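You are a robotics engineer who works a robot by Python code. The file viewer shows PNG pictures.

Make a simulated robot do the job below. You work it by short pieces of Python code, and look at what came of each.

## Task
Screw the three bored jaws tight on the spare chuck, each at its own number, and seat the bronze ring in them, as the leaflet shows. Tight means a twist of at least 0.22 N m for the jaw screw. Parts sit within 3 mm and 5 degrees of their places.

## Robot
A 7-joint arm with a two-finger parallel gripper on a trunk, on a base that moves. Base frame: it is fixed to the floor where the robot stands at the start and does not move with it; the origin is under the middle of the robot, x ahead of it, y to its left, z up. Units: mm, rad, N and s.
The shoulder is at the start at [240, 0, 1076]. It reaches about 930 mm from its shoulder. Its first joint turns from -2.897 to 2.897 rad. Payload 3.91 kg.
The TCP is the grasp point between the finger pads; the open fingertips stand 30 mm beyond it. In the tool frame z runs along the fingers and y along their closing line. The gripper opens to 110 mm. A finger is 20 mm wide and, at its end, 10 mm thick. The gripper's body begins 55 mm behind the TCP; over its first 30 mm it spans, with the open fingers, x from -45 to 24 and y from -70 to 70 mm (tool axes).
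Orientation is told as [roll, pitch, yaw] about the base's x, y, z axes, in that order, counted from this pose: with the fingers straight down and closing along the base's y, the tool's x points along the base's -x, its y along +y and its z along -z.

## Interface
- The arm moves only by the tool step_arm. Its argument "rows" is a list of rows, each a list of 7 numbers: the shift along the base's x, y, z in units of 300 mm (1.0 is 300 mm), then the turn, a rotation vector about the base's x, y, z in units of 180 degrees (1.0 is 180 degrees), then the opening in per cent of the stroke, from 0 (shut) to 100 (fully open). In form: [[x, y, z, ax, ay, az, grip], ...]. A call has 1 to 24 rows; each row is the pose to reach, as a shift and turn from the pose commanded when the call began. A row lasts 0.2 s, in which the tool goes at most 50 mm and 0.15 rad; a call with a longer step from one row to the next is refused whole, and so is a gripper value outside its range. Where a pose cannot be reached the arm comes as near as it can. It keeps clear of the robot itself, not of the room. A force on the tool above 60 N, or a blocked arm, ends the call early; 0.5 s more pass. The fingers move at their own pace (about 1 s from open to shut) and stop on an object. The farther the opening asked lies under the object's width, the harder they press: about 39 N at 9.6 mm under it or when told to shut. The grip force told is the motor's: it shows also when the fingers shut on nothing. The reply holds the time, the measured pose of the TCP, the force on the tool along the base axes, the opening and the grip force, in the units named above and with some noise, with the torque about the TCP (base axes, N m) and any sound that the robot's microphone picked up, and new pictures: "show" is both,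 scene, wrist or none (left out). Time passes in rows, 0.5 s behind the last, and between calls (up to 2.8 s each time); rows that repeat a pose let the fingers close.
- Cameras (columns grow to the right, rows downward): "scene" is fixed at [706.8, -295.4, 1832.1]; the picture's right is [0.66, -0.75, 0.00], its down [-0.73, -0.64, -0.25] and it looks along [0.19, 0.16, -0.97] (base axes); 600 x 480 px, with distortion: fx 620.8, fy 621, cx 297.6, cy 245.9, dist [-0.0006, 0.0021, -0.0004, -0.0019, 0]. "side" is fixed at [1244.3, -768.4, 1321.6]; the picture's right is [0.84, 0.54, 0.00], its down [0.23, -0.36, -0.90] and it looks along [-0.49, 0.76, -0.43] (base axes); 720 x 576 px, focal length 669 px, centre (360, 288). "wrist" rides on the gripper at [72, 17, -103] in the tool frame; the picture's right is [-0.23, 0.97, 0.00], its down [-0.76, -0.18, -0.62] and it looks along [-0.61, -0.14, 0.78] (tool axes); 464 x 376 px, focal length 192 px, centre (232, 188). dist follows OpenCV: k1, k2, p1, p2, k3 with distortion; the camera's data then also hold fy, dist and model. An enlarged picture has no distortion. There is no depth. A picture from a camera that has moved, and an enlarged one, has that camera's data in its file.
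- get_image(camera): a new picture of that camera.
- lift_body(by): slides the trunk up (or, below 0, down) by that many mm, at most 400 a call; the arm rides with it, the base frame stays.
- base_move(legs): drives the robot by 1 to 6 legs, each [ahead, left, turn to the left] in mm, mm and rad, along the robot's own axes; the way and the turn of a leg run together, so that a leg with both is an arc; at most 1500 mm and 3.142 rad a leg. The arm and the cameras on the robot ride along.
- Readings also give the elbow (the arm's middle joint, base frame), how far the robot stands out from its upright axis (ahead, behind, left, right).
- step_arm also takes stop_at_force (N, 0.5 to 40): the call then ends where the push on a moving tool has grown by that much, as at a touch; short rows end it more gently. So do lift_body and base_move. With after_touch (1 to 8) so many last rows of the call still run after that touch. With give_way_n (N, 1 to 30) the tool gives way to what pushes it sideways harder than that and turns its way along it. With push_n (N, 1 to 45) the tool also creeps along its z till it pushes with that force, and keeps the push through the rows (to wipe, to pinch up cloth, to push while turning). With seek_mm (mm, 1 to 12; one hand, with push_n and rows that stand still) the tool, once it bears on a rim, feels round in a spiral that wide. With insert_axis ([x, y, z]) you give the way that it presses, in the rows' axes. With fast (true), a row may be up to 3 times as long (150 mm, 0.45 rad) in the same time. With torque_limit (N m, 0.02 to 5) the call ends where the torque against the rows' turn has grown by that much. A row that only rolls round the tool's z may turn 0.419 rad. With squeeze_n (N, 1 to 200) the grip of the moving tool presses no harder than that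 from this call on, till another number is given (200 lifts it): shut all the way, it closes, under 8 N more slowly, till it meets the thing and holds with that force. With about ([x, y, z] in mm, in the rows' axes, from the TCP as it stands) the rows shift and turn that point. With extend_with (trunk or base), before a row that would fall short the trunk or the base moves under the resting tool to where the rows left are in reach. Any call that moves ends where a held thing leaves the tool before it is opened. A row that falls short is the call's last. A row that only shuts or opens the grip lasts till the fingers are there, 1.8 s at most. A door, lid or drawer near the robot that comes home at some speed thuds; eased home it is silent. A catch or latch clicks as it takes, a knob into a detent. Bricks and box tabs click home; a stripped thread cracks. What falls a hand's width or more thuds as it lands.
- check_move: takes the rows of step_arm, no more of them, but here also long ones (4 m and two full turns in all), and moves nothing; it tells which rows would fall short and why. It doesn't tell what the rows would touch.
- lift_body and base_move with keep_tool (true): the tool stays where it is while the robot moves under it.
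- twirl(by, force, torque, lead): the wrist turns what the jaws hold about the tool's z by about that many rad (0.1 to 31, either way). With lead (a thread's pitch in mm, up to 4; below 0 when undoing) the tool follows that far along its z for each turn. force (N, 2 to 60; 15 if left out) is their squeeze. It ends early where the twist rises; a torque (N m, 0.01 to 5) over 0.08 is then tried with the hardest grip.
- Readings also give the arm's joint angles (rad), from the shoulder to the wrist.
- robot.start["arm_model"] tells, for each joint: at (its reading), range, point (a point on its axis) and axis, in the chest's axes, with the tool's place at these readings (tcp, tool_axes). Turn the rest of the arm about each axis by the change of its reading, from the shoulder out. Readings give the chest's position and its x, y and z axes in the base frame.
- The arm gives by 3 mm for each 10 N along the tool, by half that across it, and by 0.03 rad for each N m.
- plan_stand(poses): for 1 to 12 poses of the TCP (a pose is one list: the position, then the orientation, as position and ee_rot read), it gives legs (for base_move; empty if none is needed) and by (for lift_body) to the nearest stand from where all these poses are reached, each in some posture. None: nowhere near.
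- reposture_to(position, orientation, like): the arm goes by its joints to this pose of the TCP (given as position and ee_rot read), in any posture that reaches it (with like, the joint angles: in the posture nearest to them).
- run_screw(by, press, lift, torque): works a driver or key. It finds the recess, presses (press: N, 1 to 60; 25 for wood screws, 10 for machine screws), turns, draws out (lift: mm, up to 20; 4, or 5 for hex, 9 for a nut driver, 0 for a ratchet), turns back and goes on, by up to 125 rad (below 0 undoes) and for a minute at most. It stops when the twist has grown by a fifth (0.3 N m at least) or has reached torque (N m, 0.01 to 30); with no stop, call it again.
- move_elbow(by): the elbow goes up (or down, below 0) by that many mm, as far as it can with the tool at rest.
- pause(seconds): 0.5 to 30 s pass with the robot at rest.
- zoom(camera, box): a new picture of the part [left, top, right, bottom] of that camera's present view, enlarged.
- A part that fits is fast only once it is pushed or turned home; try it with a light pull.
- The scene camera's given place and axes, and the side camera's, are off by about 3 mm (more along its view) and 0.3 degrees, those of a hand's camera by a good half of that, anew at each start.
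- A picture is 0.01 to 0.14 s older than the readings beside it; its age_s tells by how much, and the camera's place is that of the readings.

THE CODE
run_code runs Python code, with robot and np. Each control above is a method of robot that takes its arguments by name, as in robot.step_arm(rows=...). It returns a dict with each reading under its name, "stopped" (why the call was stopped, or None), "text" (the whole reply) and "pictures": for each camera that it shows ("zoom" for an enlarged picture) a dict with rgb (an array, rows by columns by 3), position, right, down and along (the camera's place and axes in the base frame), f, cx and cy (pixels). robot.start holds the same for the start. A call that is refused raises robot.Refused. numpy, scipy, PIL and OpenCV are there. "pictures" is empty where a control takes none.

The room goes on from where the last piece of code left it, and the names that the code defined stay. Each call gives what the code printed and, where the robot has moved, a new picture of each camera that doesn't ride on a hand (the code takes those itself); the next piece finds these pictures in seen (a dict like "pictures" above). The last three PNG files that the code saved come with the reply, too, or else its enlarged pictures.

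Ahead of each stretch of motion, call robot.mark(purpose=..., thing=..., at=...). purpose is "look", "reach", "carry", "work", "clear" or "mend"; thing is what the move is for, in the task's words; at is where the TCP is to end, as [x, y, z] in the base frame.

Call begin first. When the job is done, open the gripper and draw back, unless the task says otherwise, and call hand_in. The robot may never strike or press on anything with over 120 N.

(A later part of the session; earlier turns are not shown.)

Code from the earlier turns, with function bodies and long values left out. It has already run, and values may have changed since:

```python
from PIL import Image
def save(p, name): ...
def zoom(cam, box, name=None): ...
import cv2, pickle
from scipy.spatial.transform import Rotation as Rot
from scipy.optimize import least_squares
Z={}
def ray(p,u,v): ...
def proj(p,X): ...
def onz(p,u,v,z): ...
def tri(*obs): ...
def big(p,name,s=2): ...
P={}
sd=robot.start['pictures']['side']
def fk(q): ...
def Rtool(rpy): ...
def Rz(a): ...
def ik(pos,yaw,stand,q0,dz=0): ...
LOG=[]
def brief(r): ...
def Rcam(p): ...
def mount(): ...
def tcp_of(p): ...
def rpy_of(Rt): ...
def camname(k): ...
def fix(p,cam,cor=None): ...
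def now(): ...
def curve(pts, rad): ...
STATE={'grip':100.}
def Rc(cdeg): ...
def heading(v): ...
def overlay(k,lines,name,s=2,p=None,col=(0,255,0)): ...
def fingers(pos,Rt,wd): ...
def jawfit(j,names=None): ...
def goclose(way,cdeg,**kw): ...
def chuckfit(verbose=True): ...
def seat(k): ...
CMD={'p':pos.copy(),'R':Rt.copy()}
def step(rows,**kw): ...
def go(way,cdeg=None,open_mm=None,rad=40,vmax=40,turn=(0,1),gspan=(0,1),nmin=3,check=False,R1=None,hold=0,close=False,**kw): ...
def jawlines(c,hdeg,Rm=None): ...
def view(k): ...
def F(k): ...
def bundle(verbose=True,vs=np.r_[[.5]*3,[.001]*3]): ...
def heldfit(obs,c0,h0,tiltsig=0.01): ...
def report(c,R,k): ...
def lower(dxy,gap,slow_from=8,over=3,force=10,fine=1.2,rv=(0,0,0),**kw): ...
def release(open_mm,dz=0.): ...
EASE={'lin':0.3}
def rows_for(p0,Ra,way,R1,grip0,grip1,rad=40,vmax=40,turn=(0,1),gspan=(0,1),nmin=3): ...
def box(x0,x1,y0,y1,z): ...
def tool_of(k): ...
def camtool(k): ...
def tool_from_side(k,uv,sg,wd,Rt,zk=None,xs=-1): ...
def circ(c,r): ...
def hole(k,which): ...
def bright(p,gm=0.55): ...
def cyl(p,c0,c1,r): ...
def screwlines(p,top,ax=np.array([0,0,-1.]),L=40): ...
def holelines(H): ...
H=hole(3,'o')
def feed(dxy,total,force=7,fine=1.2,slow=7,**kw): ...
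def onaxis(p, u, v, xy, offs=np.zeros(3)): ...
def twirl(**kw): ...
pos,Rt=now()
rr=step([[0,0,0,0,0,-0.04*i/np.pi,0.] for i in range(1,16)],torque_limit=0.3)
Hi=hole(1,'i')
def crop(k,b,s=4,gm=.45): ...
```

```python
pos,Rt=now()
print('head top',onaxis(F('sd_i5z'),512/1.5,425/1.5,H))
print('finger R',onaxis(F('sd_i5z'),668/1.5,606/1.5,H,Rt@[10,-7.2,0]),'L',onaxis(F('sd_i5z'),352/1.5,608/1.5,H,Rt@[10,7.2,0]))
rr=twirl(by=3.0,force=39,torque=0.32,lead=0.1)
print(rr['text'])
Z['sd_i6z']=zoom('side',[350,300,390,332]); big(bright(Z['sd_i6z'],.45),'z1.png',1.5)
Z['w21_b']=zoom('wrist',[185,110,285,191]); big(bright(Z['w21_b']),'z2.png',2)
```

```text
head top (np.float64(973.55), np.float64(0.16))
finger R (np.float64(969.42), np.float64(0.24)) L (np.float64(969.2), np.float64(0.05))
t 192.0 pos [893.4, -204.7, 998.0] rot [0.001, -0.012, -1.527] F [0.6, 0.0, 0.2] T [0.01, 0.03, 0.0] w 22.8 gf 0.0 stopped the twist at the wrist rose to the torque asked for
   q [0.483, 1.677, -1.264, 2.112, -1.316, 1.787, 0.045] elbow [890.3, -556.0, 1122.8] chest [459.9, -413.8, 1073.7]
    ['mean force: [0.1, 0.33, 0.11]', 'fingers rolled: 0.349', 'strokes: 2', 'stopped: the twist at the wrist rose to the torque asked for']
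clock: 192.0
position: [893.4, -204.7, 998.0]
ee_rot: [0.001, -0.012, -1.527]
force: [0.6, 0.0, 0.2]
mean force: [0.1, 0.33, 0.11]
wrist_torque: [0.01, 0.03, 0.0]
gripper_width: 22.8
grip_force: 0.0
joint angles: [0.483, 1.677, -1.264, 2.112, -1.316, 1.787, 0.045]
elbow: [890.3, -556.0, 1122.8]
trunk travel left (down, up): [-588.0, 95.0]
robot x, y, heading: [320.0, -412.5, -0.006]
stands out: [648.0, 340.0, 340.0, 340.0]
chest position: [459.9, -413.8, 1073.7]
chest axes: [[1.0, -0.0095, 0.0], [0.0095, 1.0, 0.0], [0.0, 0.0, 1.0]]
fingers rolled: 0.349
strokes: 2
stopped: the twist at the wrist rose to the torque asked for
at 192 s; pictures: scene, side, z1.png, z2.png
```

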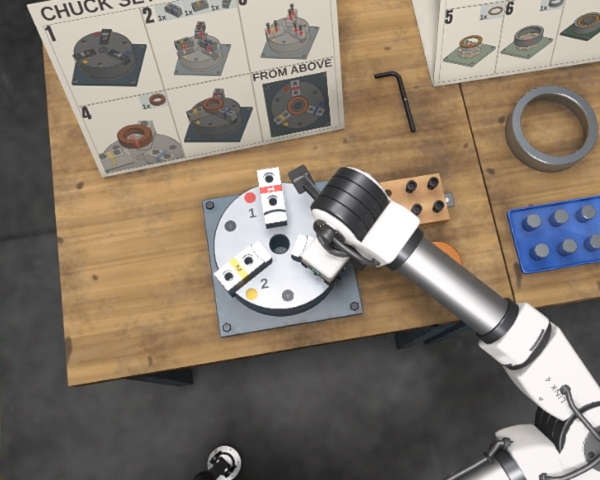

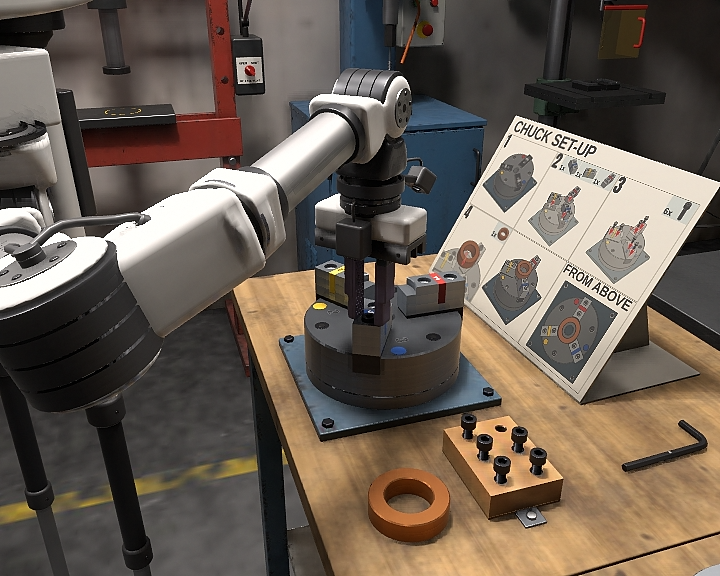

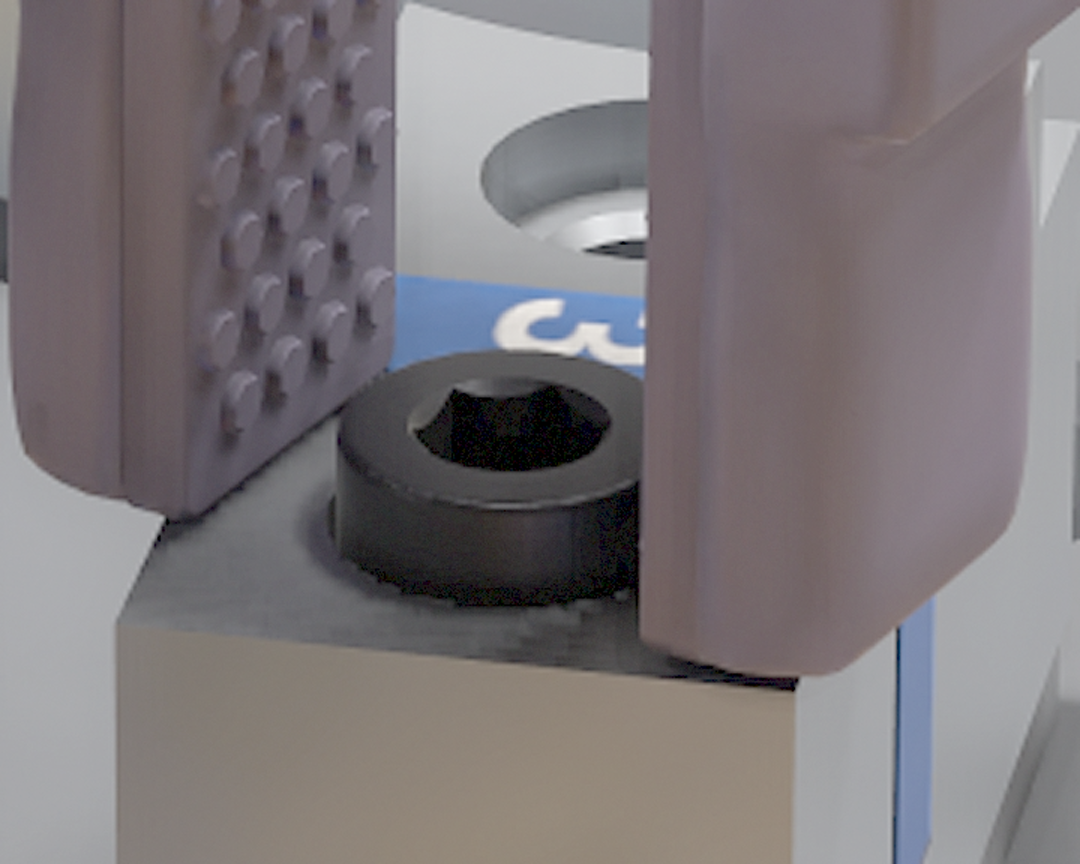

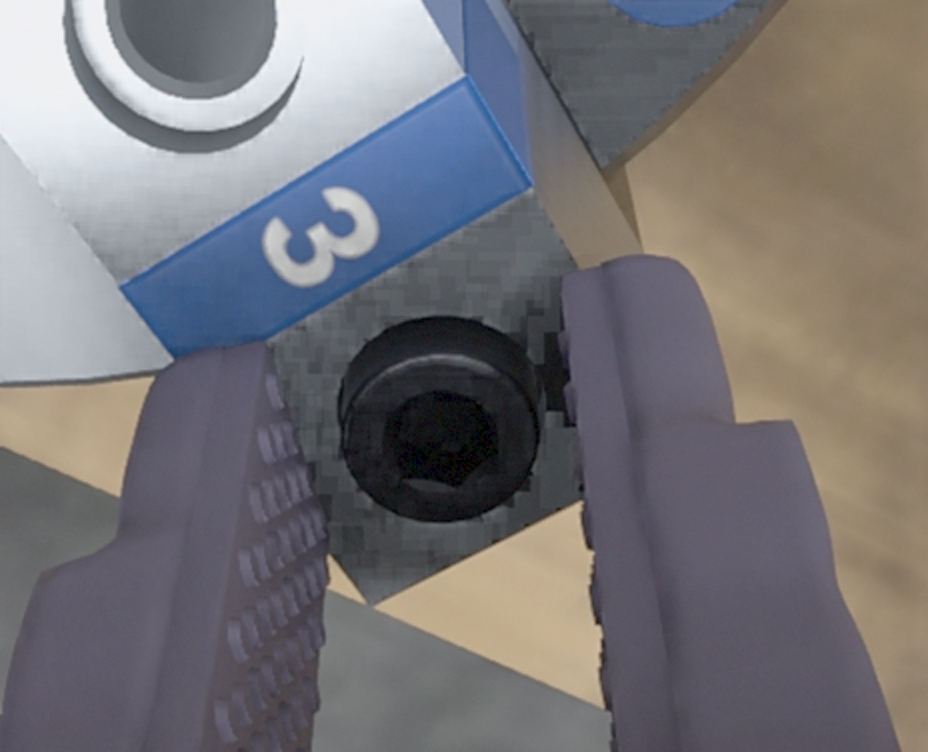

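```python
def after_twirl(Hh,z,tilt=(-0.003,-0.002)):
    _,Rt=now(); yaw=heading(Rt[:,0])
    CMD['p']=np.array([Hh[0],Hh[1],z]); CMD['R']=Rot.from_rotvec([tilt[0],tilt[1],0]).as_matrix()@Rc(yaw)
def reach_screw(i,cdeg=141,tag=None,via=None):
    p=CMD['p'].copy(); s=P[f's{i}']
    robot.mark(purpose='reach',thing='jaw screw',at=[float(s[0]),float(s[1]),914])
    u=(s-p)[:2]; u/=np.linalg.norm(u)
    EASE['lin']=0.1
    rr=go([[p[0],p[1],1010],[p[0]+18*u[0],p[1]+18*u[1],1020],[s[0],s[1],1008],[s[0],s[1],933]],cdeg,28,rad=[6,18,50],vmax=30,turn=(.08,.85),gspan=(.1,.6),hold=2)
    Z[f'w{tag}_a']=zoom('wrist',[170,95,300,200])
    Z[f'sd_r{tag}']=zoom('side',[443,375,563,471])
    return rr
def show_hover(i,tag):
    k=f'w{tag}_a'; ct=camtool(k); s=P[f's{i}']; loc=CMD['R'].T@(s-CMD['p'])
    overlay(k,[circ(loc,8),circ(loc+[0,0,10],8)],'z1.png',p=bright(ct,.7))
    overlay(f'sd_r{tag}',fingers(CMD['p'],CMD['R'],28),'z2.png',s=1.5)
    print('expected head centre px',proj(ct,loc)*2,'finger R corner',proj(F(f'sd_r{tag}'),CMD['p']+CMD['R']@[-10,14.6,29.7])*1.5)
after_twirl(H,999.0)
rr=reach_screw(3,tag=22); show_hover(3,22)
Z['sd_c1']=zoom('side',[330,280,410,344],'z3.png')
```

```text
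t 195.3 pos [1024.4, -216.4, 932.8] rot [0.002, -0.007, -0.68] F [0.4, -1.0, 0.2] T [-0.01, -0.02, -0.01] w 27.4 gf 0.1 stopped None
   q [0.475, 1.641, -1.464, 1.775, -1.487, 1.663, -1.162] elbow [895.7, -551.1, 1101.7] chest [459.8, -413.8, 1074.2]
    ['mean force: [-0.06, 0.27, -0.34]', "joints allow a turn about the tool's z of: [4.189, -1.745]"]
   tcp [1025.32 -217.17  932.75] rpy [  0.01  -0.43 -38.95]  err [-0.5  -0.25 -0.25] [-0.26 -0.35  0.05]
expected head centre px [442.82 381.77] finger R corner [391.89 343.31]
at 195 s; pictures: scene, side, z1.png, z2.png, z3.png
```

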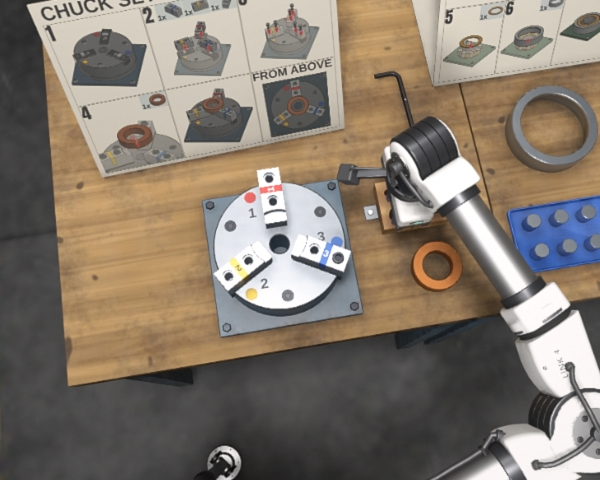

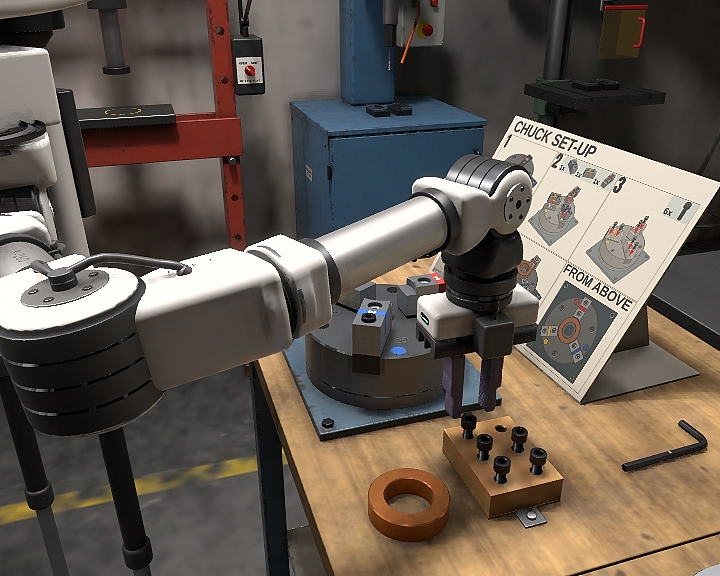

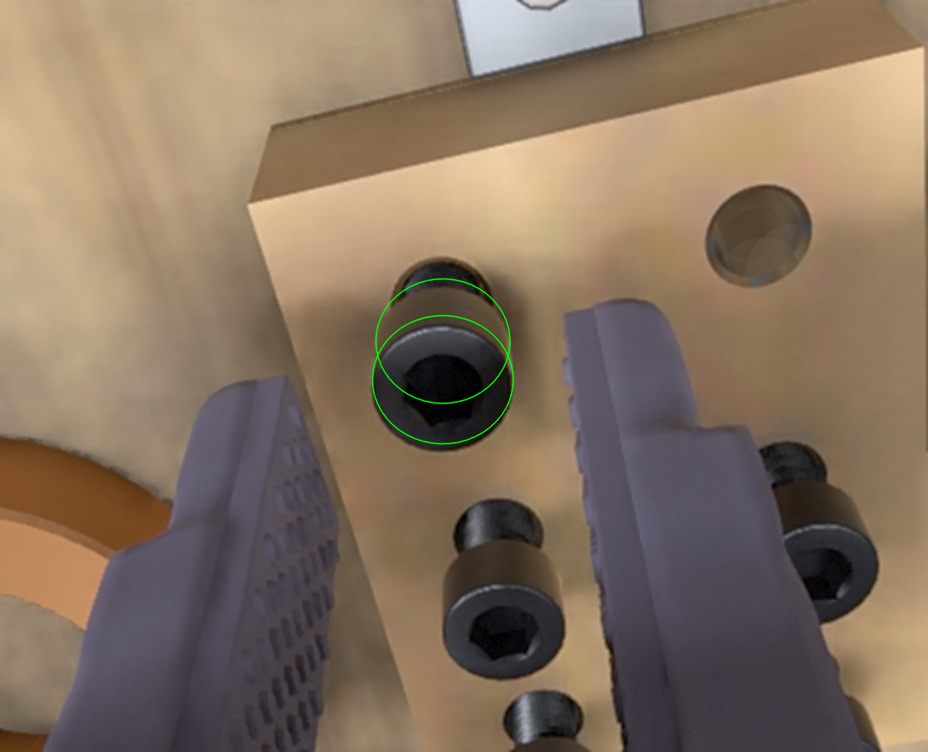

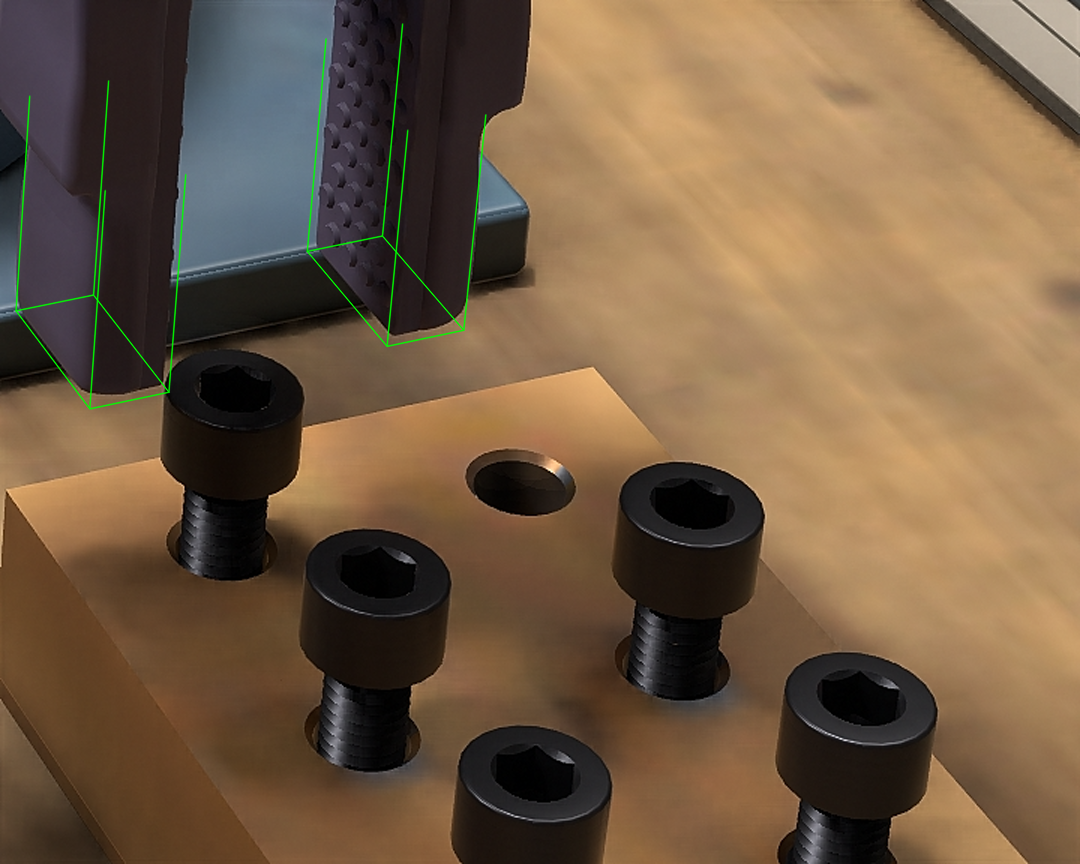

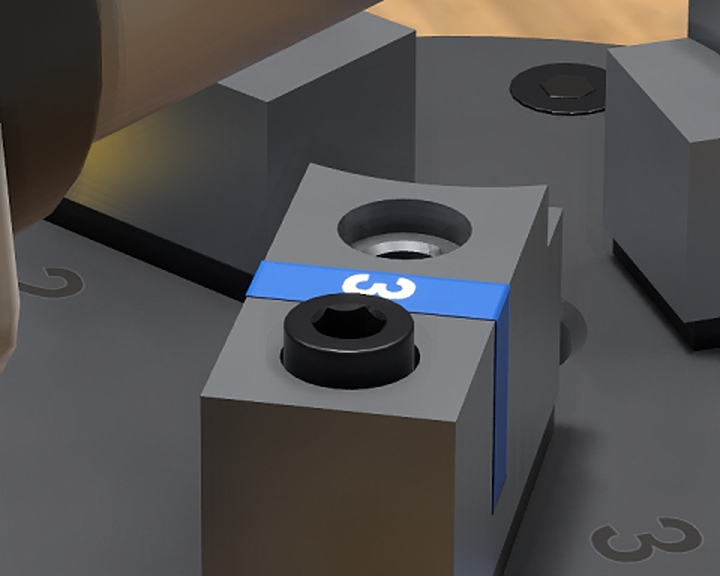

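```python
def fit_hover(i,tag,head,corner,wd=28):
    ct=camtool(f'w{tag}_a'); s=P[f's{i}']; _,Rt=now(); Fs=F(f'sd_r{tag}')
    def f(x):
        r_=[proj(ct,Rt.T@(s-x))-np.array(head)/2,(x-CMD['p'])/[3,3,1.5]]
        if corner is not None: r_.append(proj(Fs,x+Rt@[-10,wd/2+.6,29.7])-np.array(corner)/1.5)
        return np.concatenate(r_)
    sl=least_squares(f,CMD['p']); print('true - cmd',sl.x-CMD['p'],'res',sl.fun)
    CMD['p']=sl.x; CMD['R']=Rt.copy()
def pick_screw(i,tag,cdeg=141):
    s=P[f's{i}']; EASE['lin']=0.2
    rr=go([[s[0],s[1],926],[s[0],s[1],s[2]+20.9]],cdeg,rad=4,vmax=8,turn=(0,.5),hold=1,close=True)
    Z[f'w{tag}g_a']=zoom('wrist',[185,110,285,191])
    assert rr['stopped'] is None and 12<rr['gripper_width']<17
    return rr
def carry_screw(Hh,tag,cdeg=141,ztop=1061):
    robot.mark(purpose='carry',thing='jaw screw',at=[float(Hh[0]),float(Hh[1]),999.5])
    p=CMD['p'].copy(); u=(Hh-p)[:2]; u/=np.linalg.norm(u); EASE['lin']=0.0
    rr=go([[p[0],p[1],960],[p[0]+8*u[0],p[1]+8*u[1],ztop],[Hh[0],Hh[1],ztop],[Hh[0],Hh[1],1046]],cdeg,rad=[6,70,13],vmax=30,turn=(.2,.85),hold=2)
    Z[f'w{tag}h_b']=zoom('wrist',[190,110,270,175])
    uv=proj(F('sd_i0') | dict(f=sd['f'],cx=sd['cx'],cy=sd['cy']),Hh+[0,0,25]); u0,v0=int(uv[0]),int(uv[1])
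    Z[f'sd_h{tag}']=zoom('side',[u0-50,v0-40,u0+50,v0+40])
    return rr
def show_carry(Hh,tag):
    ct=camtool(f'w{tag}h_b'); Fs=F(f'sd_h{tag}'); _,Rt=now(); top=CMD['p']+Rt@[0,0,20.9]; loc=Rt.T@(Hh-CMD['p'])
    overlay(f'sd_h{tag}',screwlines(Fs,top,Rt[:,2])+holelines(Hh),'z1.png',s=1.5,p=bright(Fs))
    overlay(f'w{tag}h_b',screwlines(ct,np.array([0,0,20.9]),np.array([0,0,1.]))+[(circ(loc,8.75),(255,0,0)),(circ(loc+[0,0,5],6.5),(255,0,0))],'z2.png',s=2,p=bright(ct))
    print('side: head',proj(Fs,top)*1.5,'tip',proj(Fs,top+48.5*Rt[:,2])*1.5,' wrist: head',proj(ct,[0,0,20.9])*2,'tip',proj(ct,[0,0,69.4])*2,'hole floor',proj(ct,loc+[0,0,5])*2)
fit_hover(3,22,(442.5,388),(392,334),27.6)
rr=pick_screw(3,22)
H=hole(3,'i')
rr=carry_screw(H,22); show_carry(H,22)
```

```text
true - cmd [-0.6   1.12  0.49] res [-1.1  -0.28 -0.2   0.37  0.33 -0.86  0.09]
t 197.1 pos [1027.6, -217.8, 914.9] rot [0.0, -0.005, -0.68] F [-0.3, 0.6, -0.1] T [0.04, -0.02, -0.02] w 15.3 gf 39.0 stopped None
   q [0.478, 1.618, -1.492, 1.78, -1.515, 1.639, -1.164] elbow [893.9, -551.4, 1094.6] chest [459.9, -413.8, 1074.2]
    ['mean force: [-0.12, 0.2, 0.27]', "joints allow a turn about the tool's z of: [4.189, -1.745]"]
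   tcp [1026.97 -218.11  913.26] rpy [ -0.06  -0.5  -39.02]  err [ 1.14 -1.19 -1.4 ] [-0.37 -0.35 -0.02]
t 200.6 pos [881.0, -171.3, 1044.2] rot [-0.004, 0.001, -0.681] F [-0.2, -0.9, 0.3] T [-0.02, -0.01, 0.01] w 15.3 gf 38.6 stopped None
   q [0.424, 1.883, -1.267, 2.023, -1.152, 1.695, -0.798] elbow [881.0, -528.4, 1190.2] chest [461.3, -413.7, 1071.6]
    ['mean force: [0.16, -0.27, -0.55]', "joints allow a turn about the tool's z of: [3.84, -2.269]"]
   tcp [ 880.92 -170.82 1045.23] rpy [ -0.25   0.04 -39.09]  err [ 0.56  1.41 -0.77] [-0.17  0.19 -0.09]
side: head [551.32 161.46] tip [545.71 576.1 ]  wrist: head [487.19 576.24] tip [488.03 270.21] hole floor [492.25 208.77]
at 201 s; pictures: scene, side, z1.png, z2.png
```

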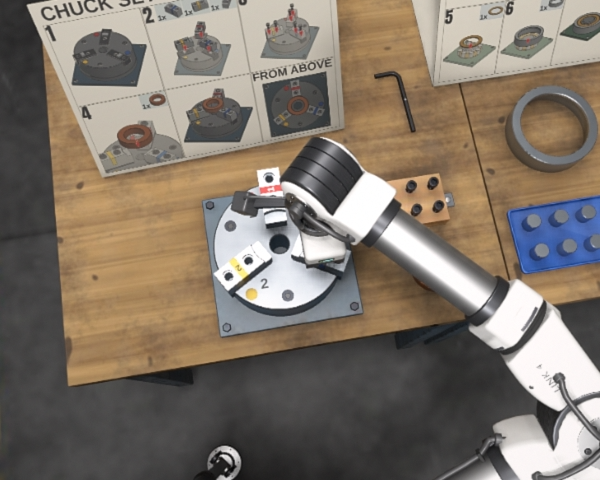

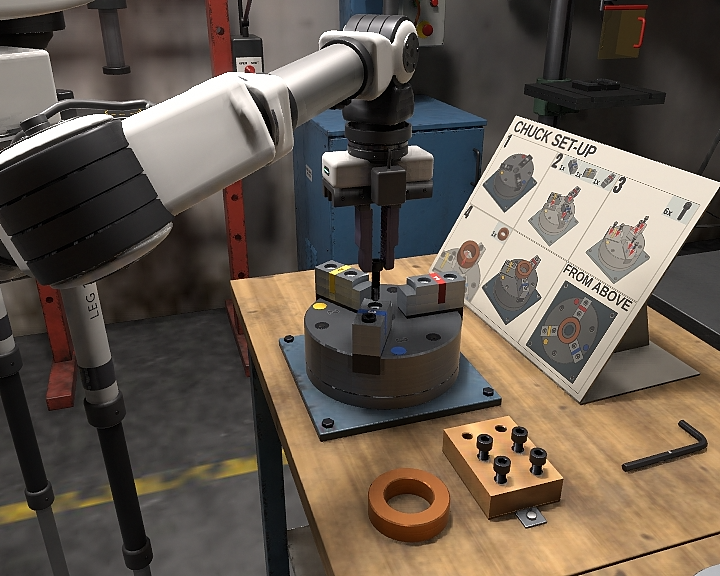

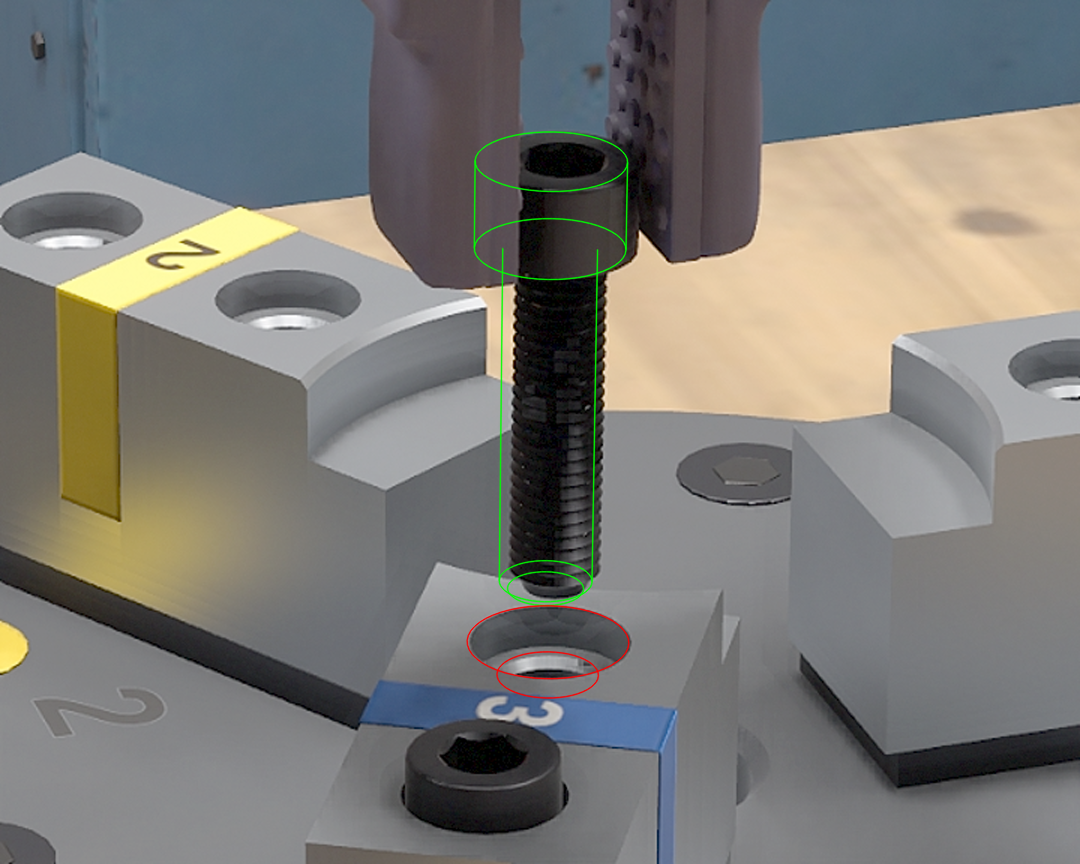

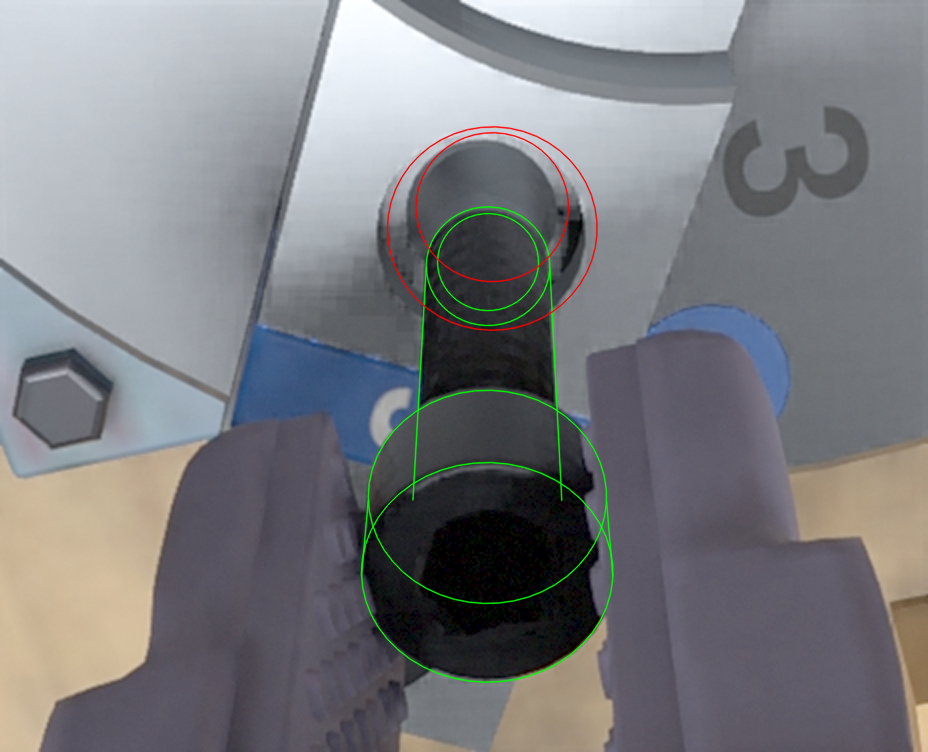

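```python
def fit_carry(Hh,tag,shead,stip,whole,whead=None):
    ct=camtool(f'w{tag}h_b'); Fs=F(f'sd_h{tag}'); _,Rt=now()
    def f(x):
        p=x[:3]; loc=np.array([x[3],0,x[4]]); top=p+Rt@loc; r_=[proj(ct,Rt.T@(Hh-[0,0,5]-p))-np.array(whole)/2,(p-CMD['p'])/[3,3,2],[x[3]/.7,(x[4]-20.9)/.5]]
        if shead is not None: r_.append((proj(Fs,top)-np.array(shead)/1.5)/1.5)
        if stip is not None: r_.append((proj(Fs,top+48.5*Rt[:,2])-np.array(stip)/1.5)/[1.5,4])
        if whead is not None: r_.append(proj(ct,loc)-np.array(whead)/2)
        return np.concatenate(r_)
    sl=least_squares(f,np.r_[CMD['p'],0,20.9]); x=sl.x; print('true - cmd',x[:3]-CMD['p'],'in hand',x[3:],'res',sl.fun)
    CMD['p']=x[:3].copy(); mid=x[:3]+Rt@[x[3]/2,0,x[4]+12]
    return (Hh-mid)[:2], x[2]-(980.3+x[4]-0.9)
def after_feed(Hh,tag):
    uv=proj(F('sd_i0') | dict(f=sd['f'],cx=sd['cx'],cy=sd['cy']),Hh+[0,0,5]); u0,v0=int(uv[0]),int(uv[1])
    k=f'sd_f{tag}'; Z[k]=zoom('side',[u0-25,v0-20,u0+25,v0+20]); Fs=F(k)
    overlay(k,[(circ(Hh+[0,0,11.65],8),(0,255,0)),(circ(Hh+[0,0,4.85],8),(255,255,0))],'z1.png',s=1.2,p=bright(Fs,.5))
    Z[f'w{tag}f_b']=zoom('wrist',[185,110,285,191]); big(bright(Z[f'w{tag}f_b']),'z2.png',1.5)
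dxy,tot=fit_carry(H,22,(562,160),(556,574),(481,215),(486,574)); print(dxy,tot)
rr=feed(dxy,tot); after_feed(H,22)
```

```text
true - cmd [ 0.55  1.08 -0.06] in hand [ 0.1  20.98] res [-0.67 -0.08  0.18  0.36 -0.03  0.15  0.16 -0.52  0.   -0.45  0.05  0.41  0.12]
[-0.4  -1.01] 45.56509621409498
t 204.4 pos [881.5, -173.1, 1000.5] rot [0.001, 0.002, -0.683] F [1.0, 3.7, 1.5] T [0.03, -0.04, -0.02] w 15.2 gf 38.7 stopped None
   q [0.435, 1.831, -1.346, 2.086, -1.234, 1.632, -0.78] elbow [886.6, -534.1, 1174.2] chest [461.2, -413.5, 1071.7]
    ['mean force: [1.1, 4.42, 1.99]', "joints allow a turn about the tool's z of: [3.84, -2.269]"]
   tcp [ 880.89 -172.3  1000.61] rpy [ -0.    -0.01 -39.07]  err [ 0.38 -0.15  0.23] [-0.01 -0.01 -0.07]
at 204 s; pictures: scene, side, z1.png, z2.png
```

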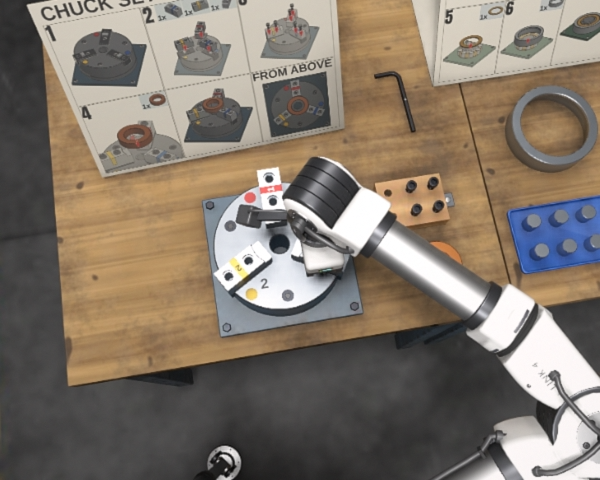

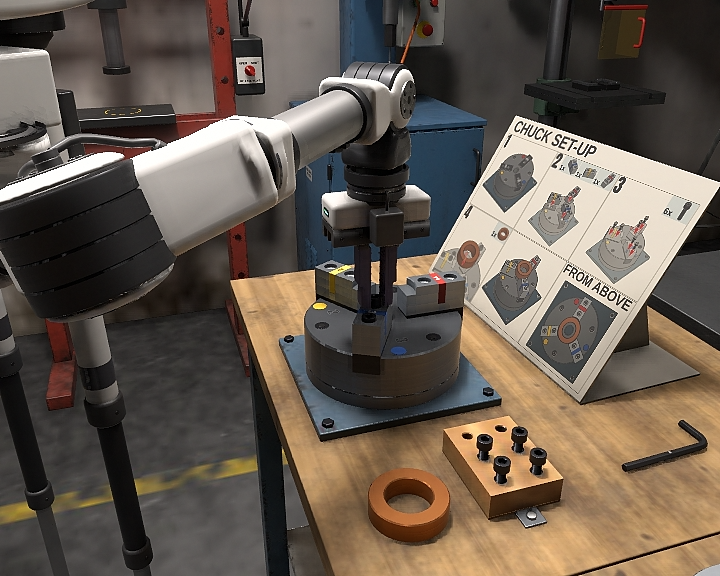

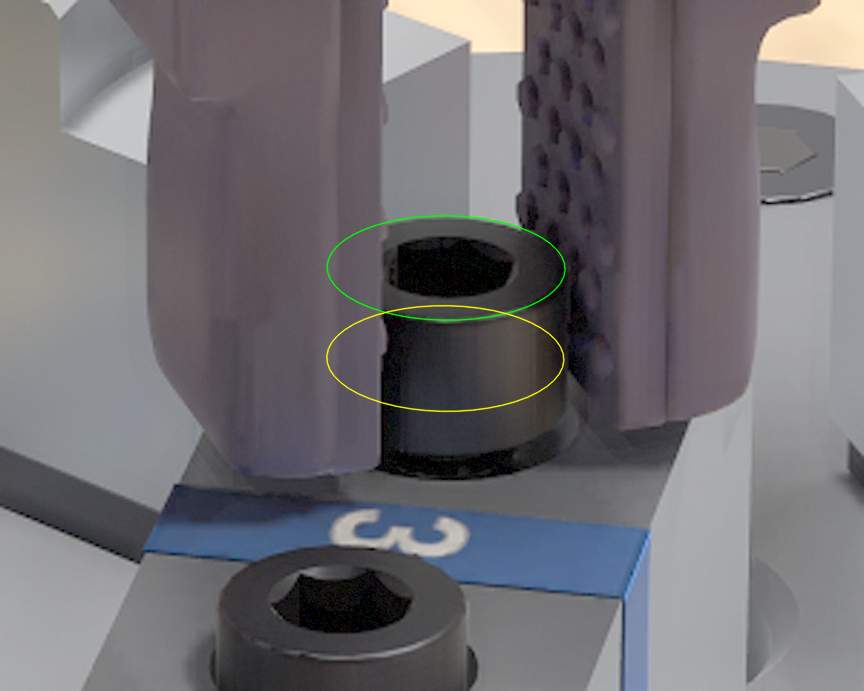

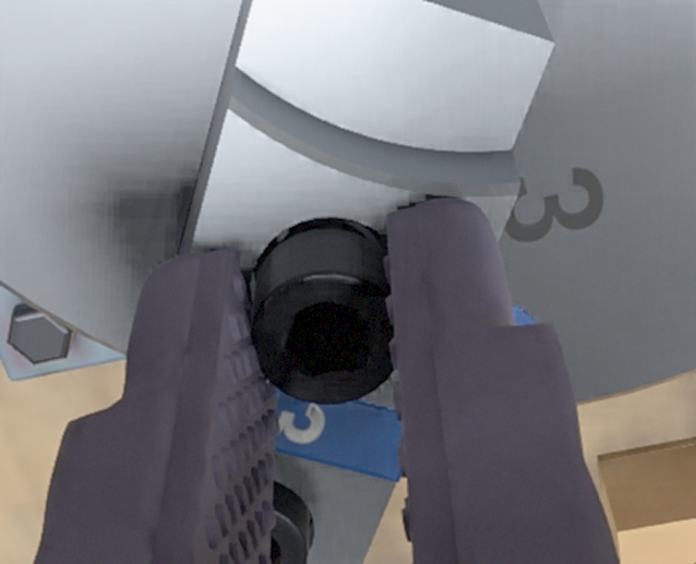

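```python
def look_twirl(Hh,tag,name='z1.png'):
    uv=proj(F('sd_i0') | dict(f=sd['f'],cx=sd['cx'],cy=sd['cy']),Hh+[0,0,5]); u0,v0=int(uv[0]),int(uv[1])
    k=f'sd_t{tag}'; Z[k]=zoom('side',[u0-25,v0-20,u0+25,v0+20]); Fs=F(k); _,Rt=now(); wd=STATE['grip']*1.1
    fl=[np.array([[10,s*(wd/2+.6),29.7],[-10,s*(wd/2+.6),29.7]])@Rt.T+[Hh[0],Hh[1],999.0] for s in(-1,1)]
    overlay(k,[(circ(Hh+[0,0,4.85],8),(255,255,0))]+[(l,(0,255,0)) for l in fl],name,s=1.2,p=bright(Fs,.5))
robot.mark(purpose='work',thing='jaw screw',at=[float(H[0]),float(H[1]),999.3])
rr=twirl(by=31,force=20,torque=0.32,lead=0.15); look_twirl(H,'22a')
```

```text
t 265.8 pos [879.5, -169.2, 998.0] rot [0.0, 0.01, 2.092] F [-0.5, 0.4, -0.6] T [0.0, 0.03, 0.03] w 45.3 gf 0.0 stopped None
   q [0.459, 2.032, -1.456, 2.087, -1.121, 1.449, 2.665] elbow [862.8, -529.9, 1234.5] chest [460.2, -413.6, 1070.8]
    ['mean force: [0.21, 0.24, 0.01]', 'fingers rolled: 16.668', 'strokes: 7']
at 266 s; pictures: scene, side, z1.png
```

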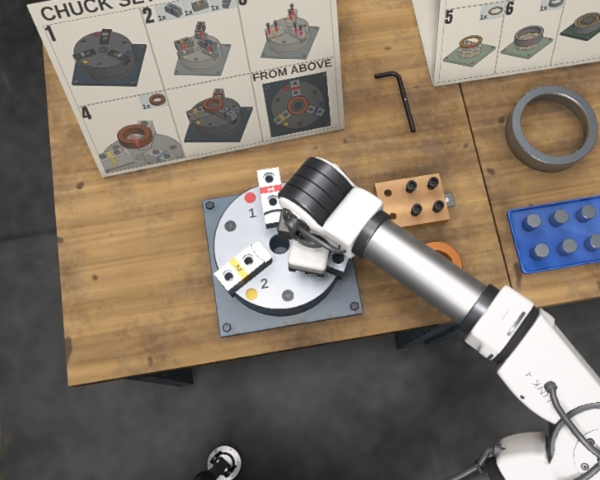

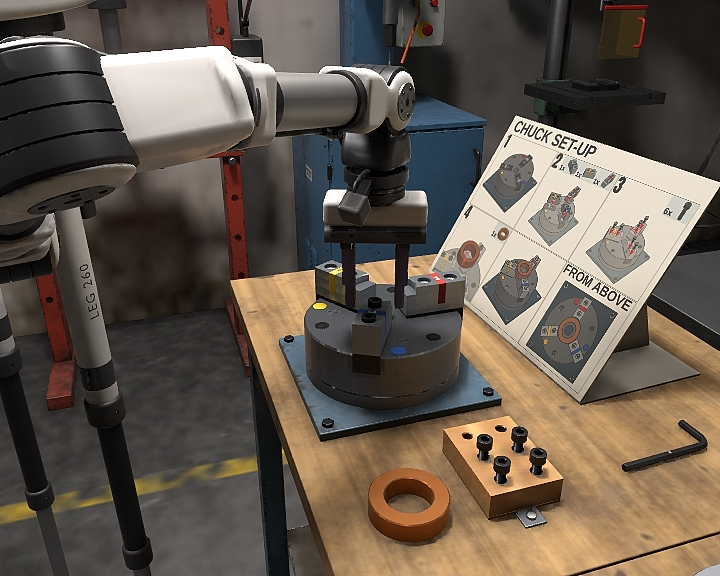

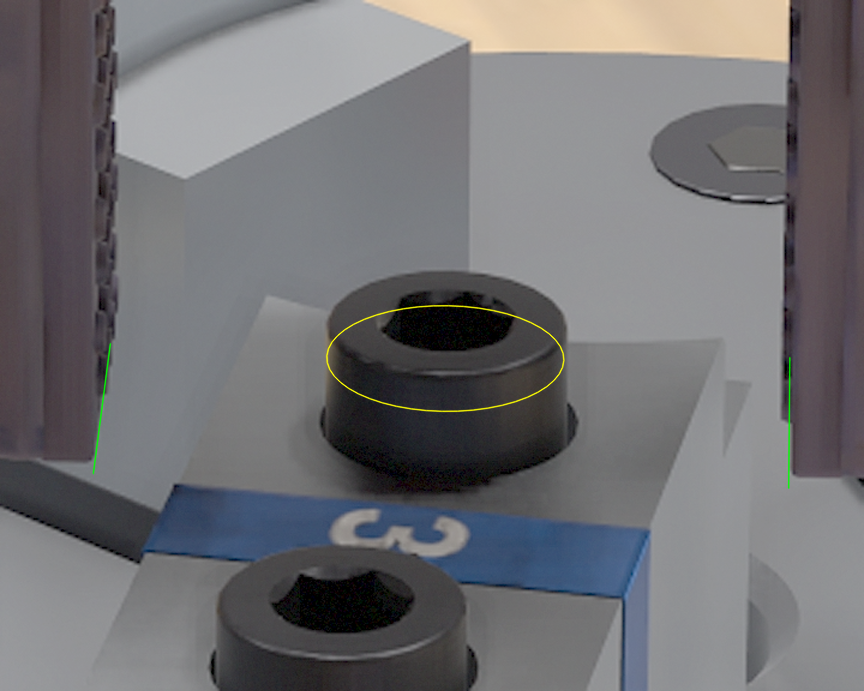

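```python
print(rr['text'])
Z['w23_b']=zoom('wrist',[175,105,295,202]); ct=camtool('w23_b')
overlay('w23_b',[circ(np.array([0,0,22.8]),8)],'z1.png',p=bright(ct))
print(proj(ct,[0,0,22.8])*2)
Z['sd_c2']=zoom('side',[330,280,410,344])
Image.fromarray(np.hstack([crop(k,(190,150,590,450),1.5,.5) for k in('sd_c1','sd_c2')])).save('z2.png')
```

```text
clock: 265.8
position: [879.5, -169.2, 998.0]
ee_rot: [0.0, 0.01, 2.092]
force: [-0.5, 0.4, -0.6]
mean force: [0.21, 0.24, 0.01]
wrist_torque: [0.0, 0.03, 0.03]
gripper_width: 45.3
grip_force: 0.0
joint angles: [0.459, 2.032, -1.456, 2.087, -1.121, 1.449, 2.665]
elbow: [862.8, -529.9, 1234.5]
trunk travel left (down, up): [-587.0, 96.0]
robot x, y, heading: [320.0, -412.5, -0.006]
stands out: [628.0, 340.0, 340.0, 340.0]
chest position: [460.2, -413.6, 1070.8]
chest axes: [[1.0, -0.0095, 0.0], [0.0095, 1.0, 0.0], [0.0, 0.0, 1.0]]
fingers rolled: 16.668
strokes: 7
[440.82 414.74]
at 266 s; pictures: z1.png, z2.png
```

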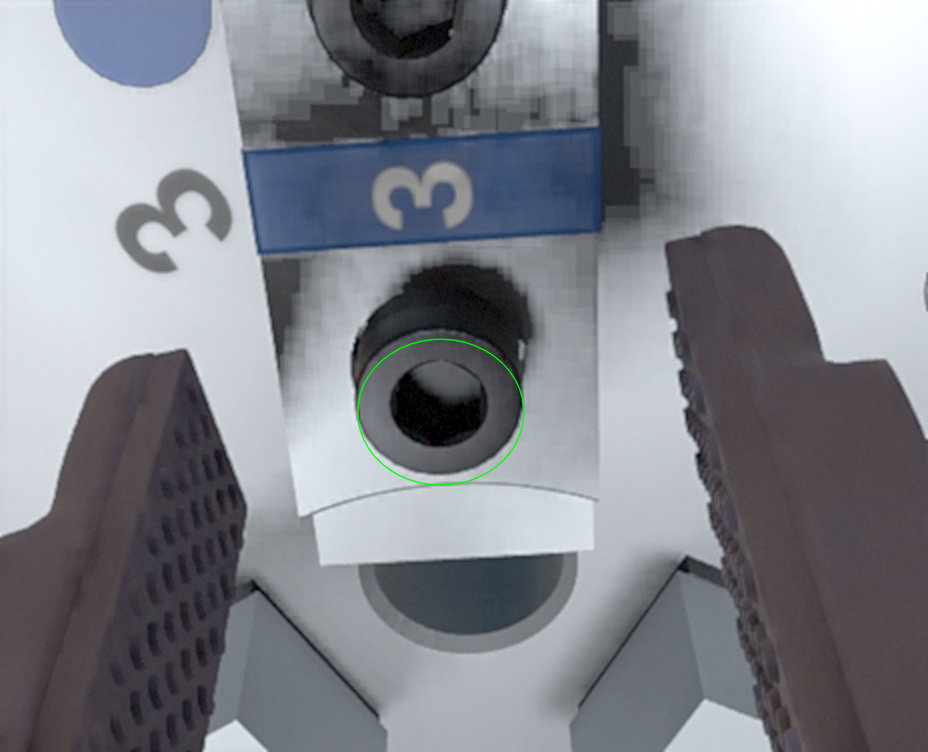

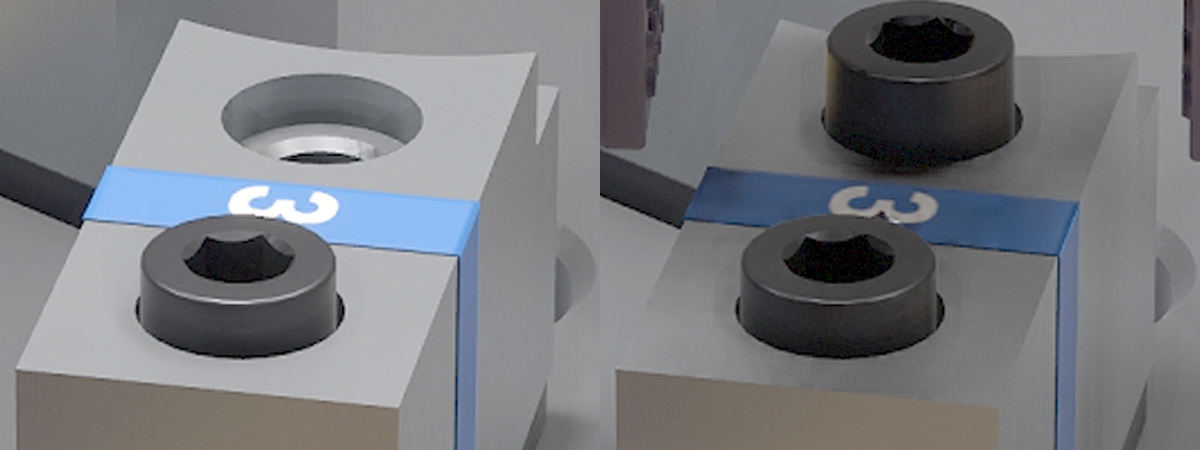

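```python
def fit_on_screw(Hh,kw,head,ztop,ks=None,corners=(),wd=None,z0=999.):
    ct=camtool(kw); _,Rt=now(); top=np.array([Hh[0],Hh[1],ztop])
    def f(x):
        r_=[proj(ct,Rt.T@(top-x))-np.array(head)/2,(x-[Hh[0],Hh[1],z0])/[3,3,1.5]]
        for (xs,sg,uv) in corners: r_.append((proj(F(ks),x+Rt@[10*xs,sg*(wd/2+.6),29.7])-np.array(uv)/1.2)/2)
        return np.concatenate(r_)
    sl=least_squares(f,[Hh[0],Hh[1],z0]); print('hand - hole',sl.x-[Hh[0],Hh[1],0],'res',sl.fun); return sl.x,Rt
x,Rt=fit_on_screw(H,'w23_b',(439,403),976.3,'sd_t22a',[(1,-1,(792,474)),(1,1,(93,460))],45.3)
CMD['p']=x.copy(); CMD['R']=Rot.from_rotvec([-0.005,-0.003,0]).as_matrix()@Rc(heading(Rt[:,0]))
OPEN=22/1.1
def prof(a,vmax=0.40):
    n=max(2,int(np.ceil(abs(a)/vmax+0.9))); w=np.ones(n); w[0]=w[-1]=0.55; return a*np.cumsum(w)/w.sum()
def quiet(rows,**kw):
    rr=robot.step_arm(rows=[[float(v) for v in x] for x in rows],**kw); STATE['grip']=rows[-1][6]; LOG.append(rr)
    if rr['stopped'] is None:
        CMD['p']=CMD['p']+300*np.array(rows[-1][:3]); CMD['R']=Rot.from_rotvec(np.pi*np.array(rows[-1][3:6])).as_matrix()@CMD['R']
    else:
        CMD['R']=Rz(np.radians(heading(now()[1][:,0])-heading(CMD['R'][:,0])))@CMD['R']
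    print('t',rr['clock'],rr['position'],rr['ee_rot'],'F',rr['force'],'T',rr['wrist_torque'],'w',rr['gripper_width'],'q7',rr['joint angles'][6],rr['stopped'] or '',[l for l in rr['text'].split('\n') if 'sound' in l or 'hear' in l or 'mean' in l])
    return rr
def back(a,d=(0,0,0),opened=False):
    d=np.array(d,float)/300; rows=[] if opened else [[0,0,0,0,0,0,OPEN]]
    pr=prof(a); rows+=[[*(d*t_/a),0,0,t_/np.pi,OPEN] for t_ in pr]; rows.append(rows[-1][:6]+[0.])
    return quiet(rows)
def fwd(a,dz=0.,limit=0.2):
    return quiet([[0,0,dz*t_/a/300,0,0,-t_/np.pi,0.] for t_ in prof(a)],torque_limit=limit)
robot.mark(purpose='work',thing='jaw screw',at=[float(H[0]),float(H[1]),999.3])
d=np.array([H[0],H[1],1000.0])-CMD['p']; rv=Rot.from_matrix(Rc(heading(Rt[:,0]))@CMD['R'].T).as_rotvec()
rr=quiet([[*(d/300),*(rv/np.pi),STATE['grip']],[*(d/300),*(rv/np.pi),OPEN]],squeeze_n=200)
rr=back(4.3,opened=True)
if rr['stopped'] is None: rr=fwd(3.5,dz=-0.4)
look_twirl(H,'22b')
```

```text
hand - hole [ -0.58   1.12 999.43] res [ 0.04  0.12 -0.19  0.37  0.29 -0.94  0.09  0.93 -0.14]
t 266.7 [880.4, -170.3, 998.3] [-0.001, 0.002, 2.091] F [-0.2, -0.4, -0.2] T [0.02, -0.05, -0.01] w 22.4 q7 2.669  []
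t 270.2 [880.0, -170.6, 998.1] [-0.005, 0.003, 0.117] F [0.6, -1.5, 0.6] T [0.0, -0.02, 0.02] w 15.0 q7 -1.541  []
t 272.7 [880.4, -170.8, 997.8] [-0.002, 0.002, 2.889] F [2.4, -0.4, 1.2] T [-0.07, -0.1, -0.04] w 14.8 q7 1.92  []
at 273 s; pictures: scene, side, z1.png
```

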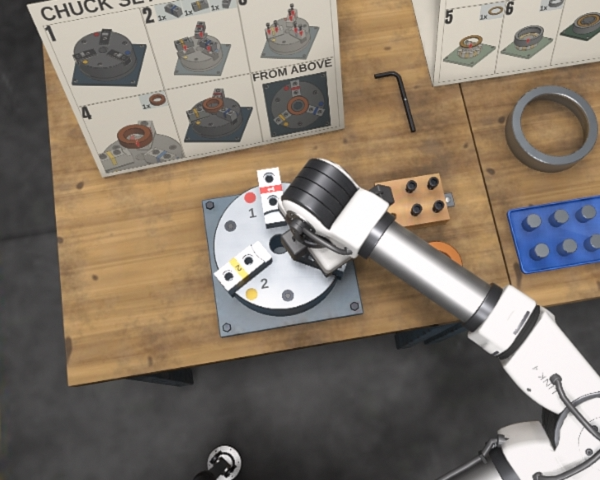

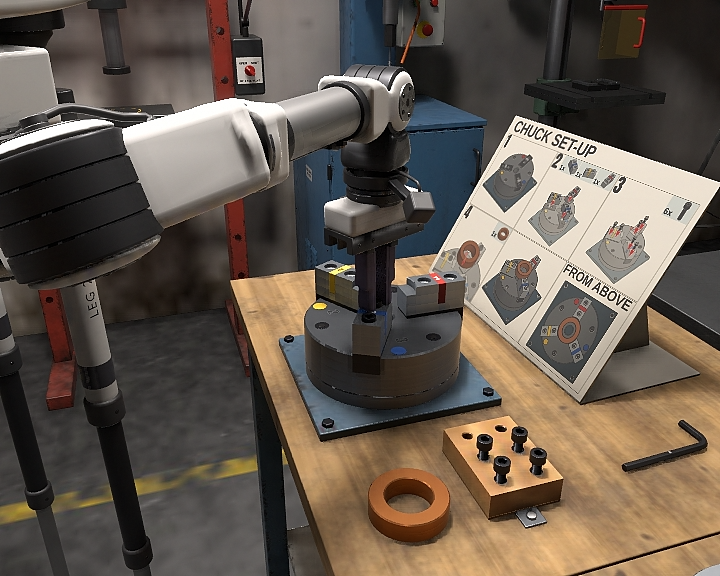

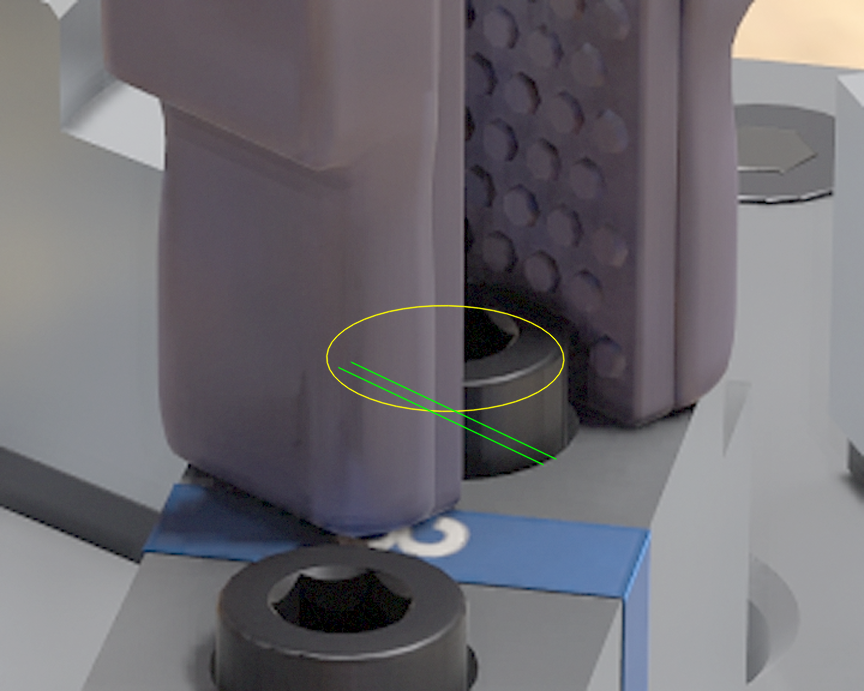

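```python
_,Rt=now(); Fs=F('sd_t22b')
print('finger R',onaxis(Fs,637/1.2,421/1.2,H,Rt@[10,-8.0,0]),'L',onaxis(Fs,461/1.2,503/1.2,H,Rt@[10,8.0,0]))
print('head',onaxis(Fs,447/1.2,(386-53)/1.2,H), CMD['p'])
Z['w24_b']=zoom('wrist',[175,105,295,202]); ct=camtool('w24_b')
overlay('w24_b',[circ(np.array([0,0,23.6]),8)],'z1.png',p=bright(ct))
print(proj(ct,[0,0,23.6])*2)
```

```text
finger R (np.float64(969.67), np.float64(0.27)) L (np.float64(969.05), np.float64(-0.09))
head (np.float64(975.37), np.float64(0.1)) [ 880.36 -172.22  999.6 ]
[440.83 410.57]
at 273 s; pictures: z1.png
```

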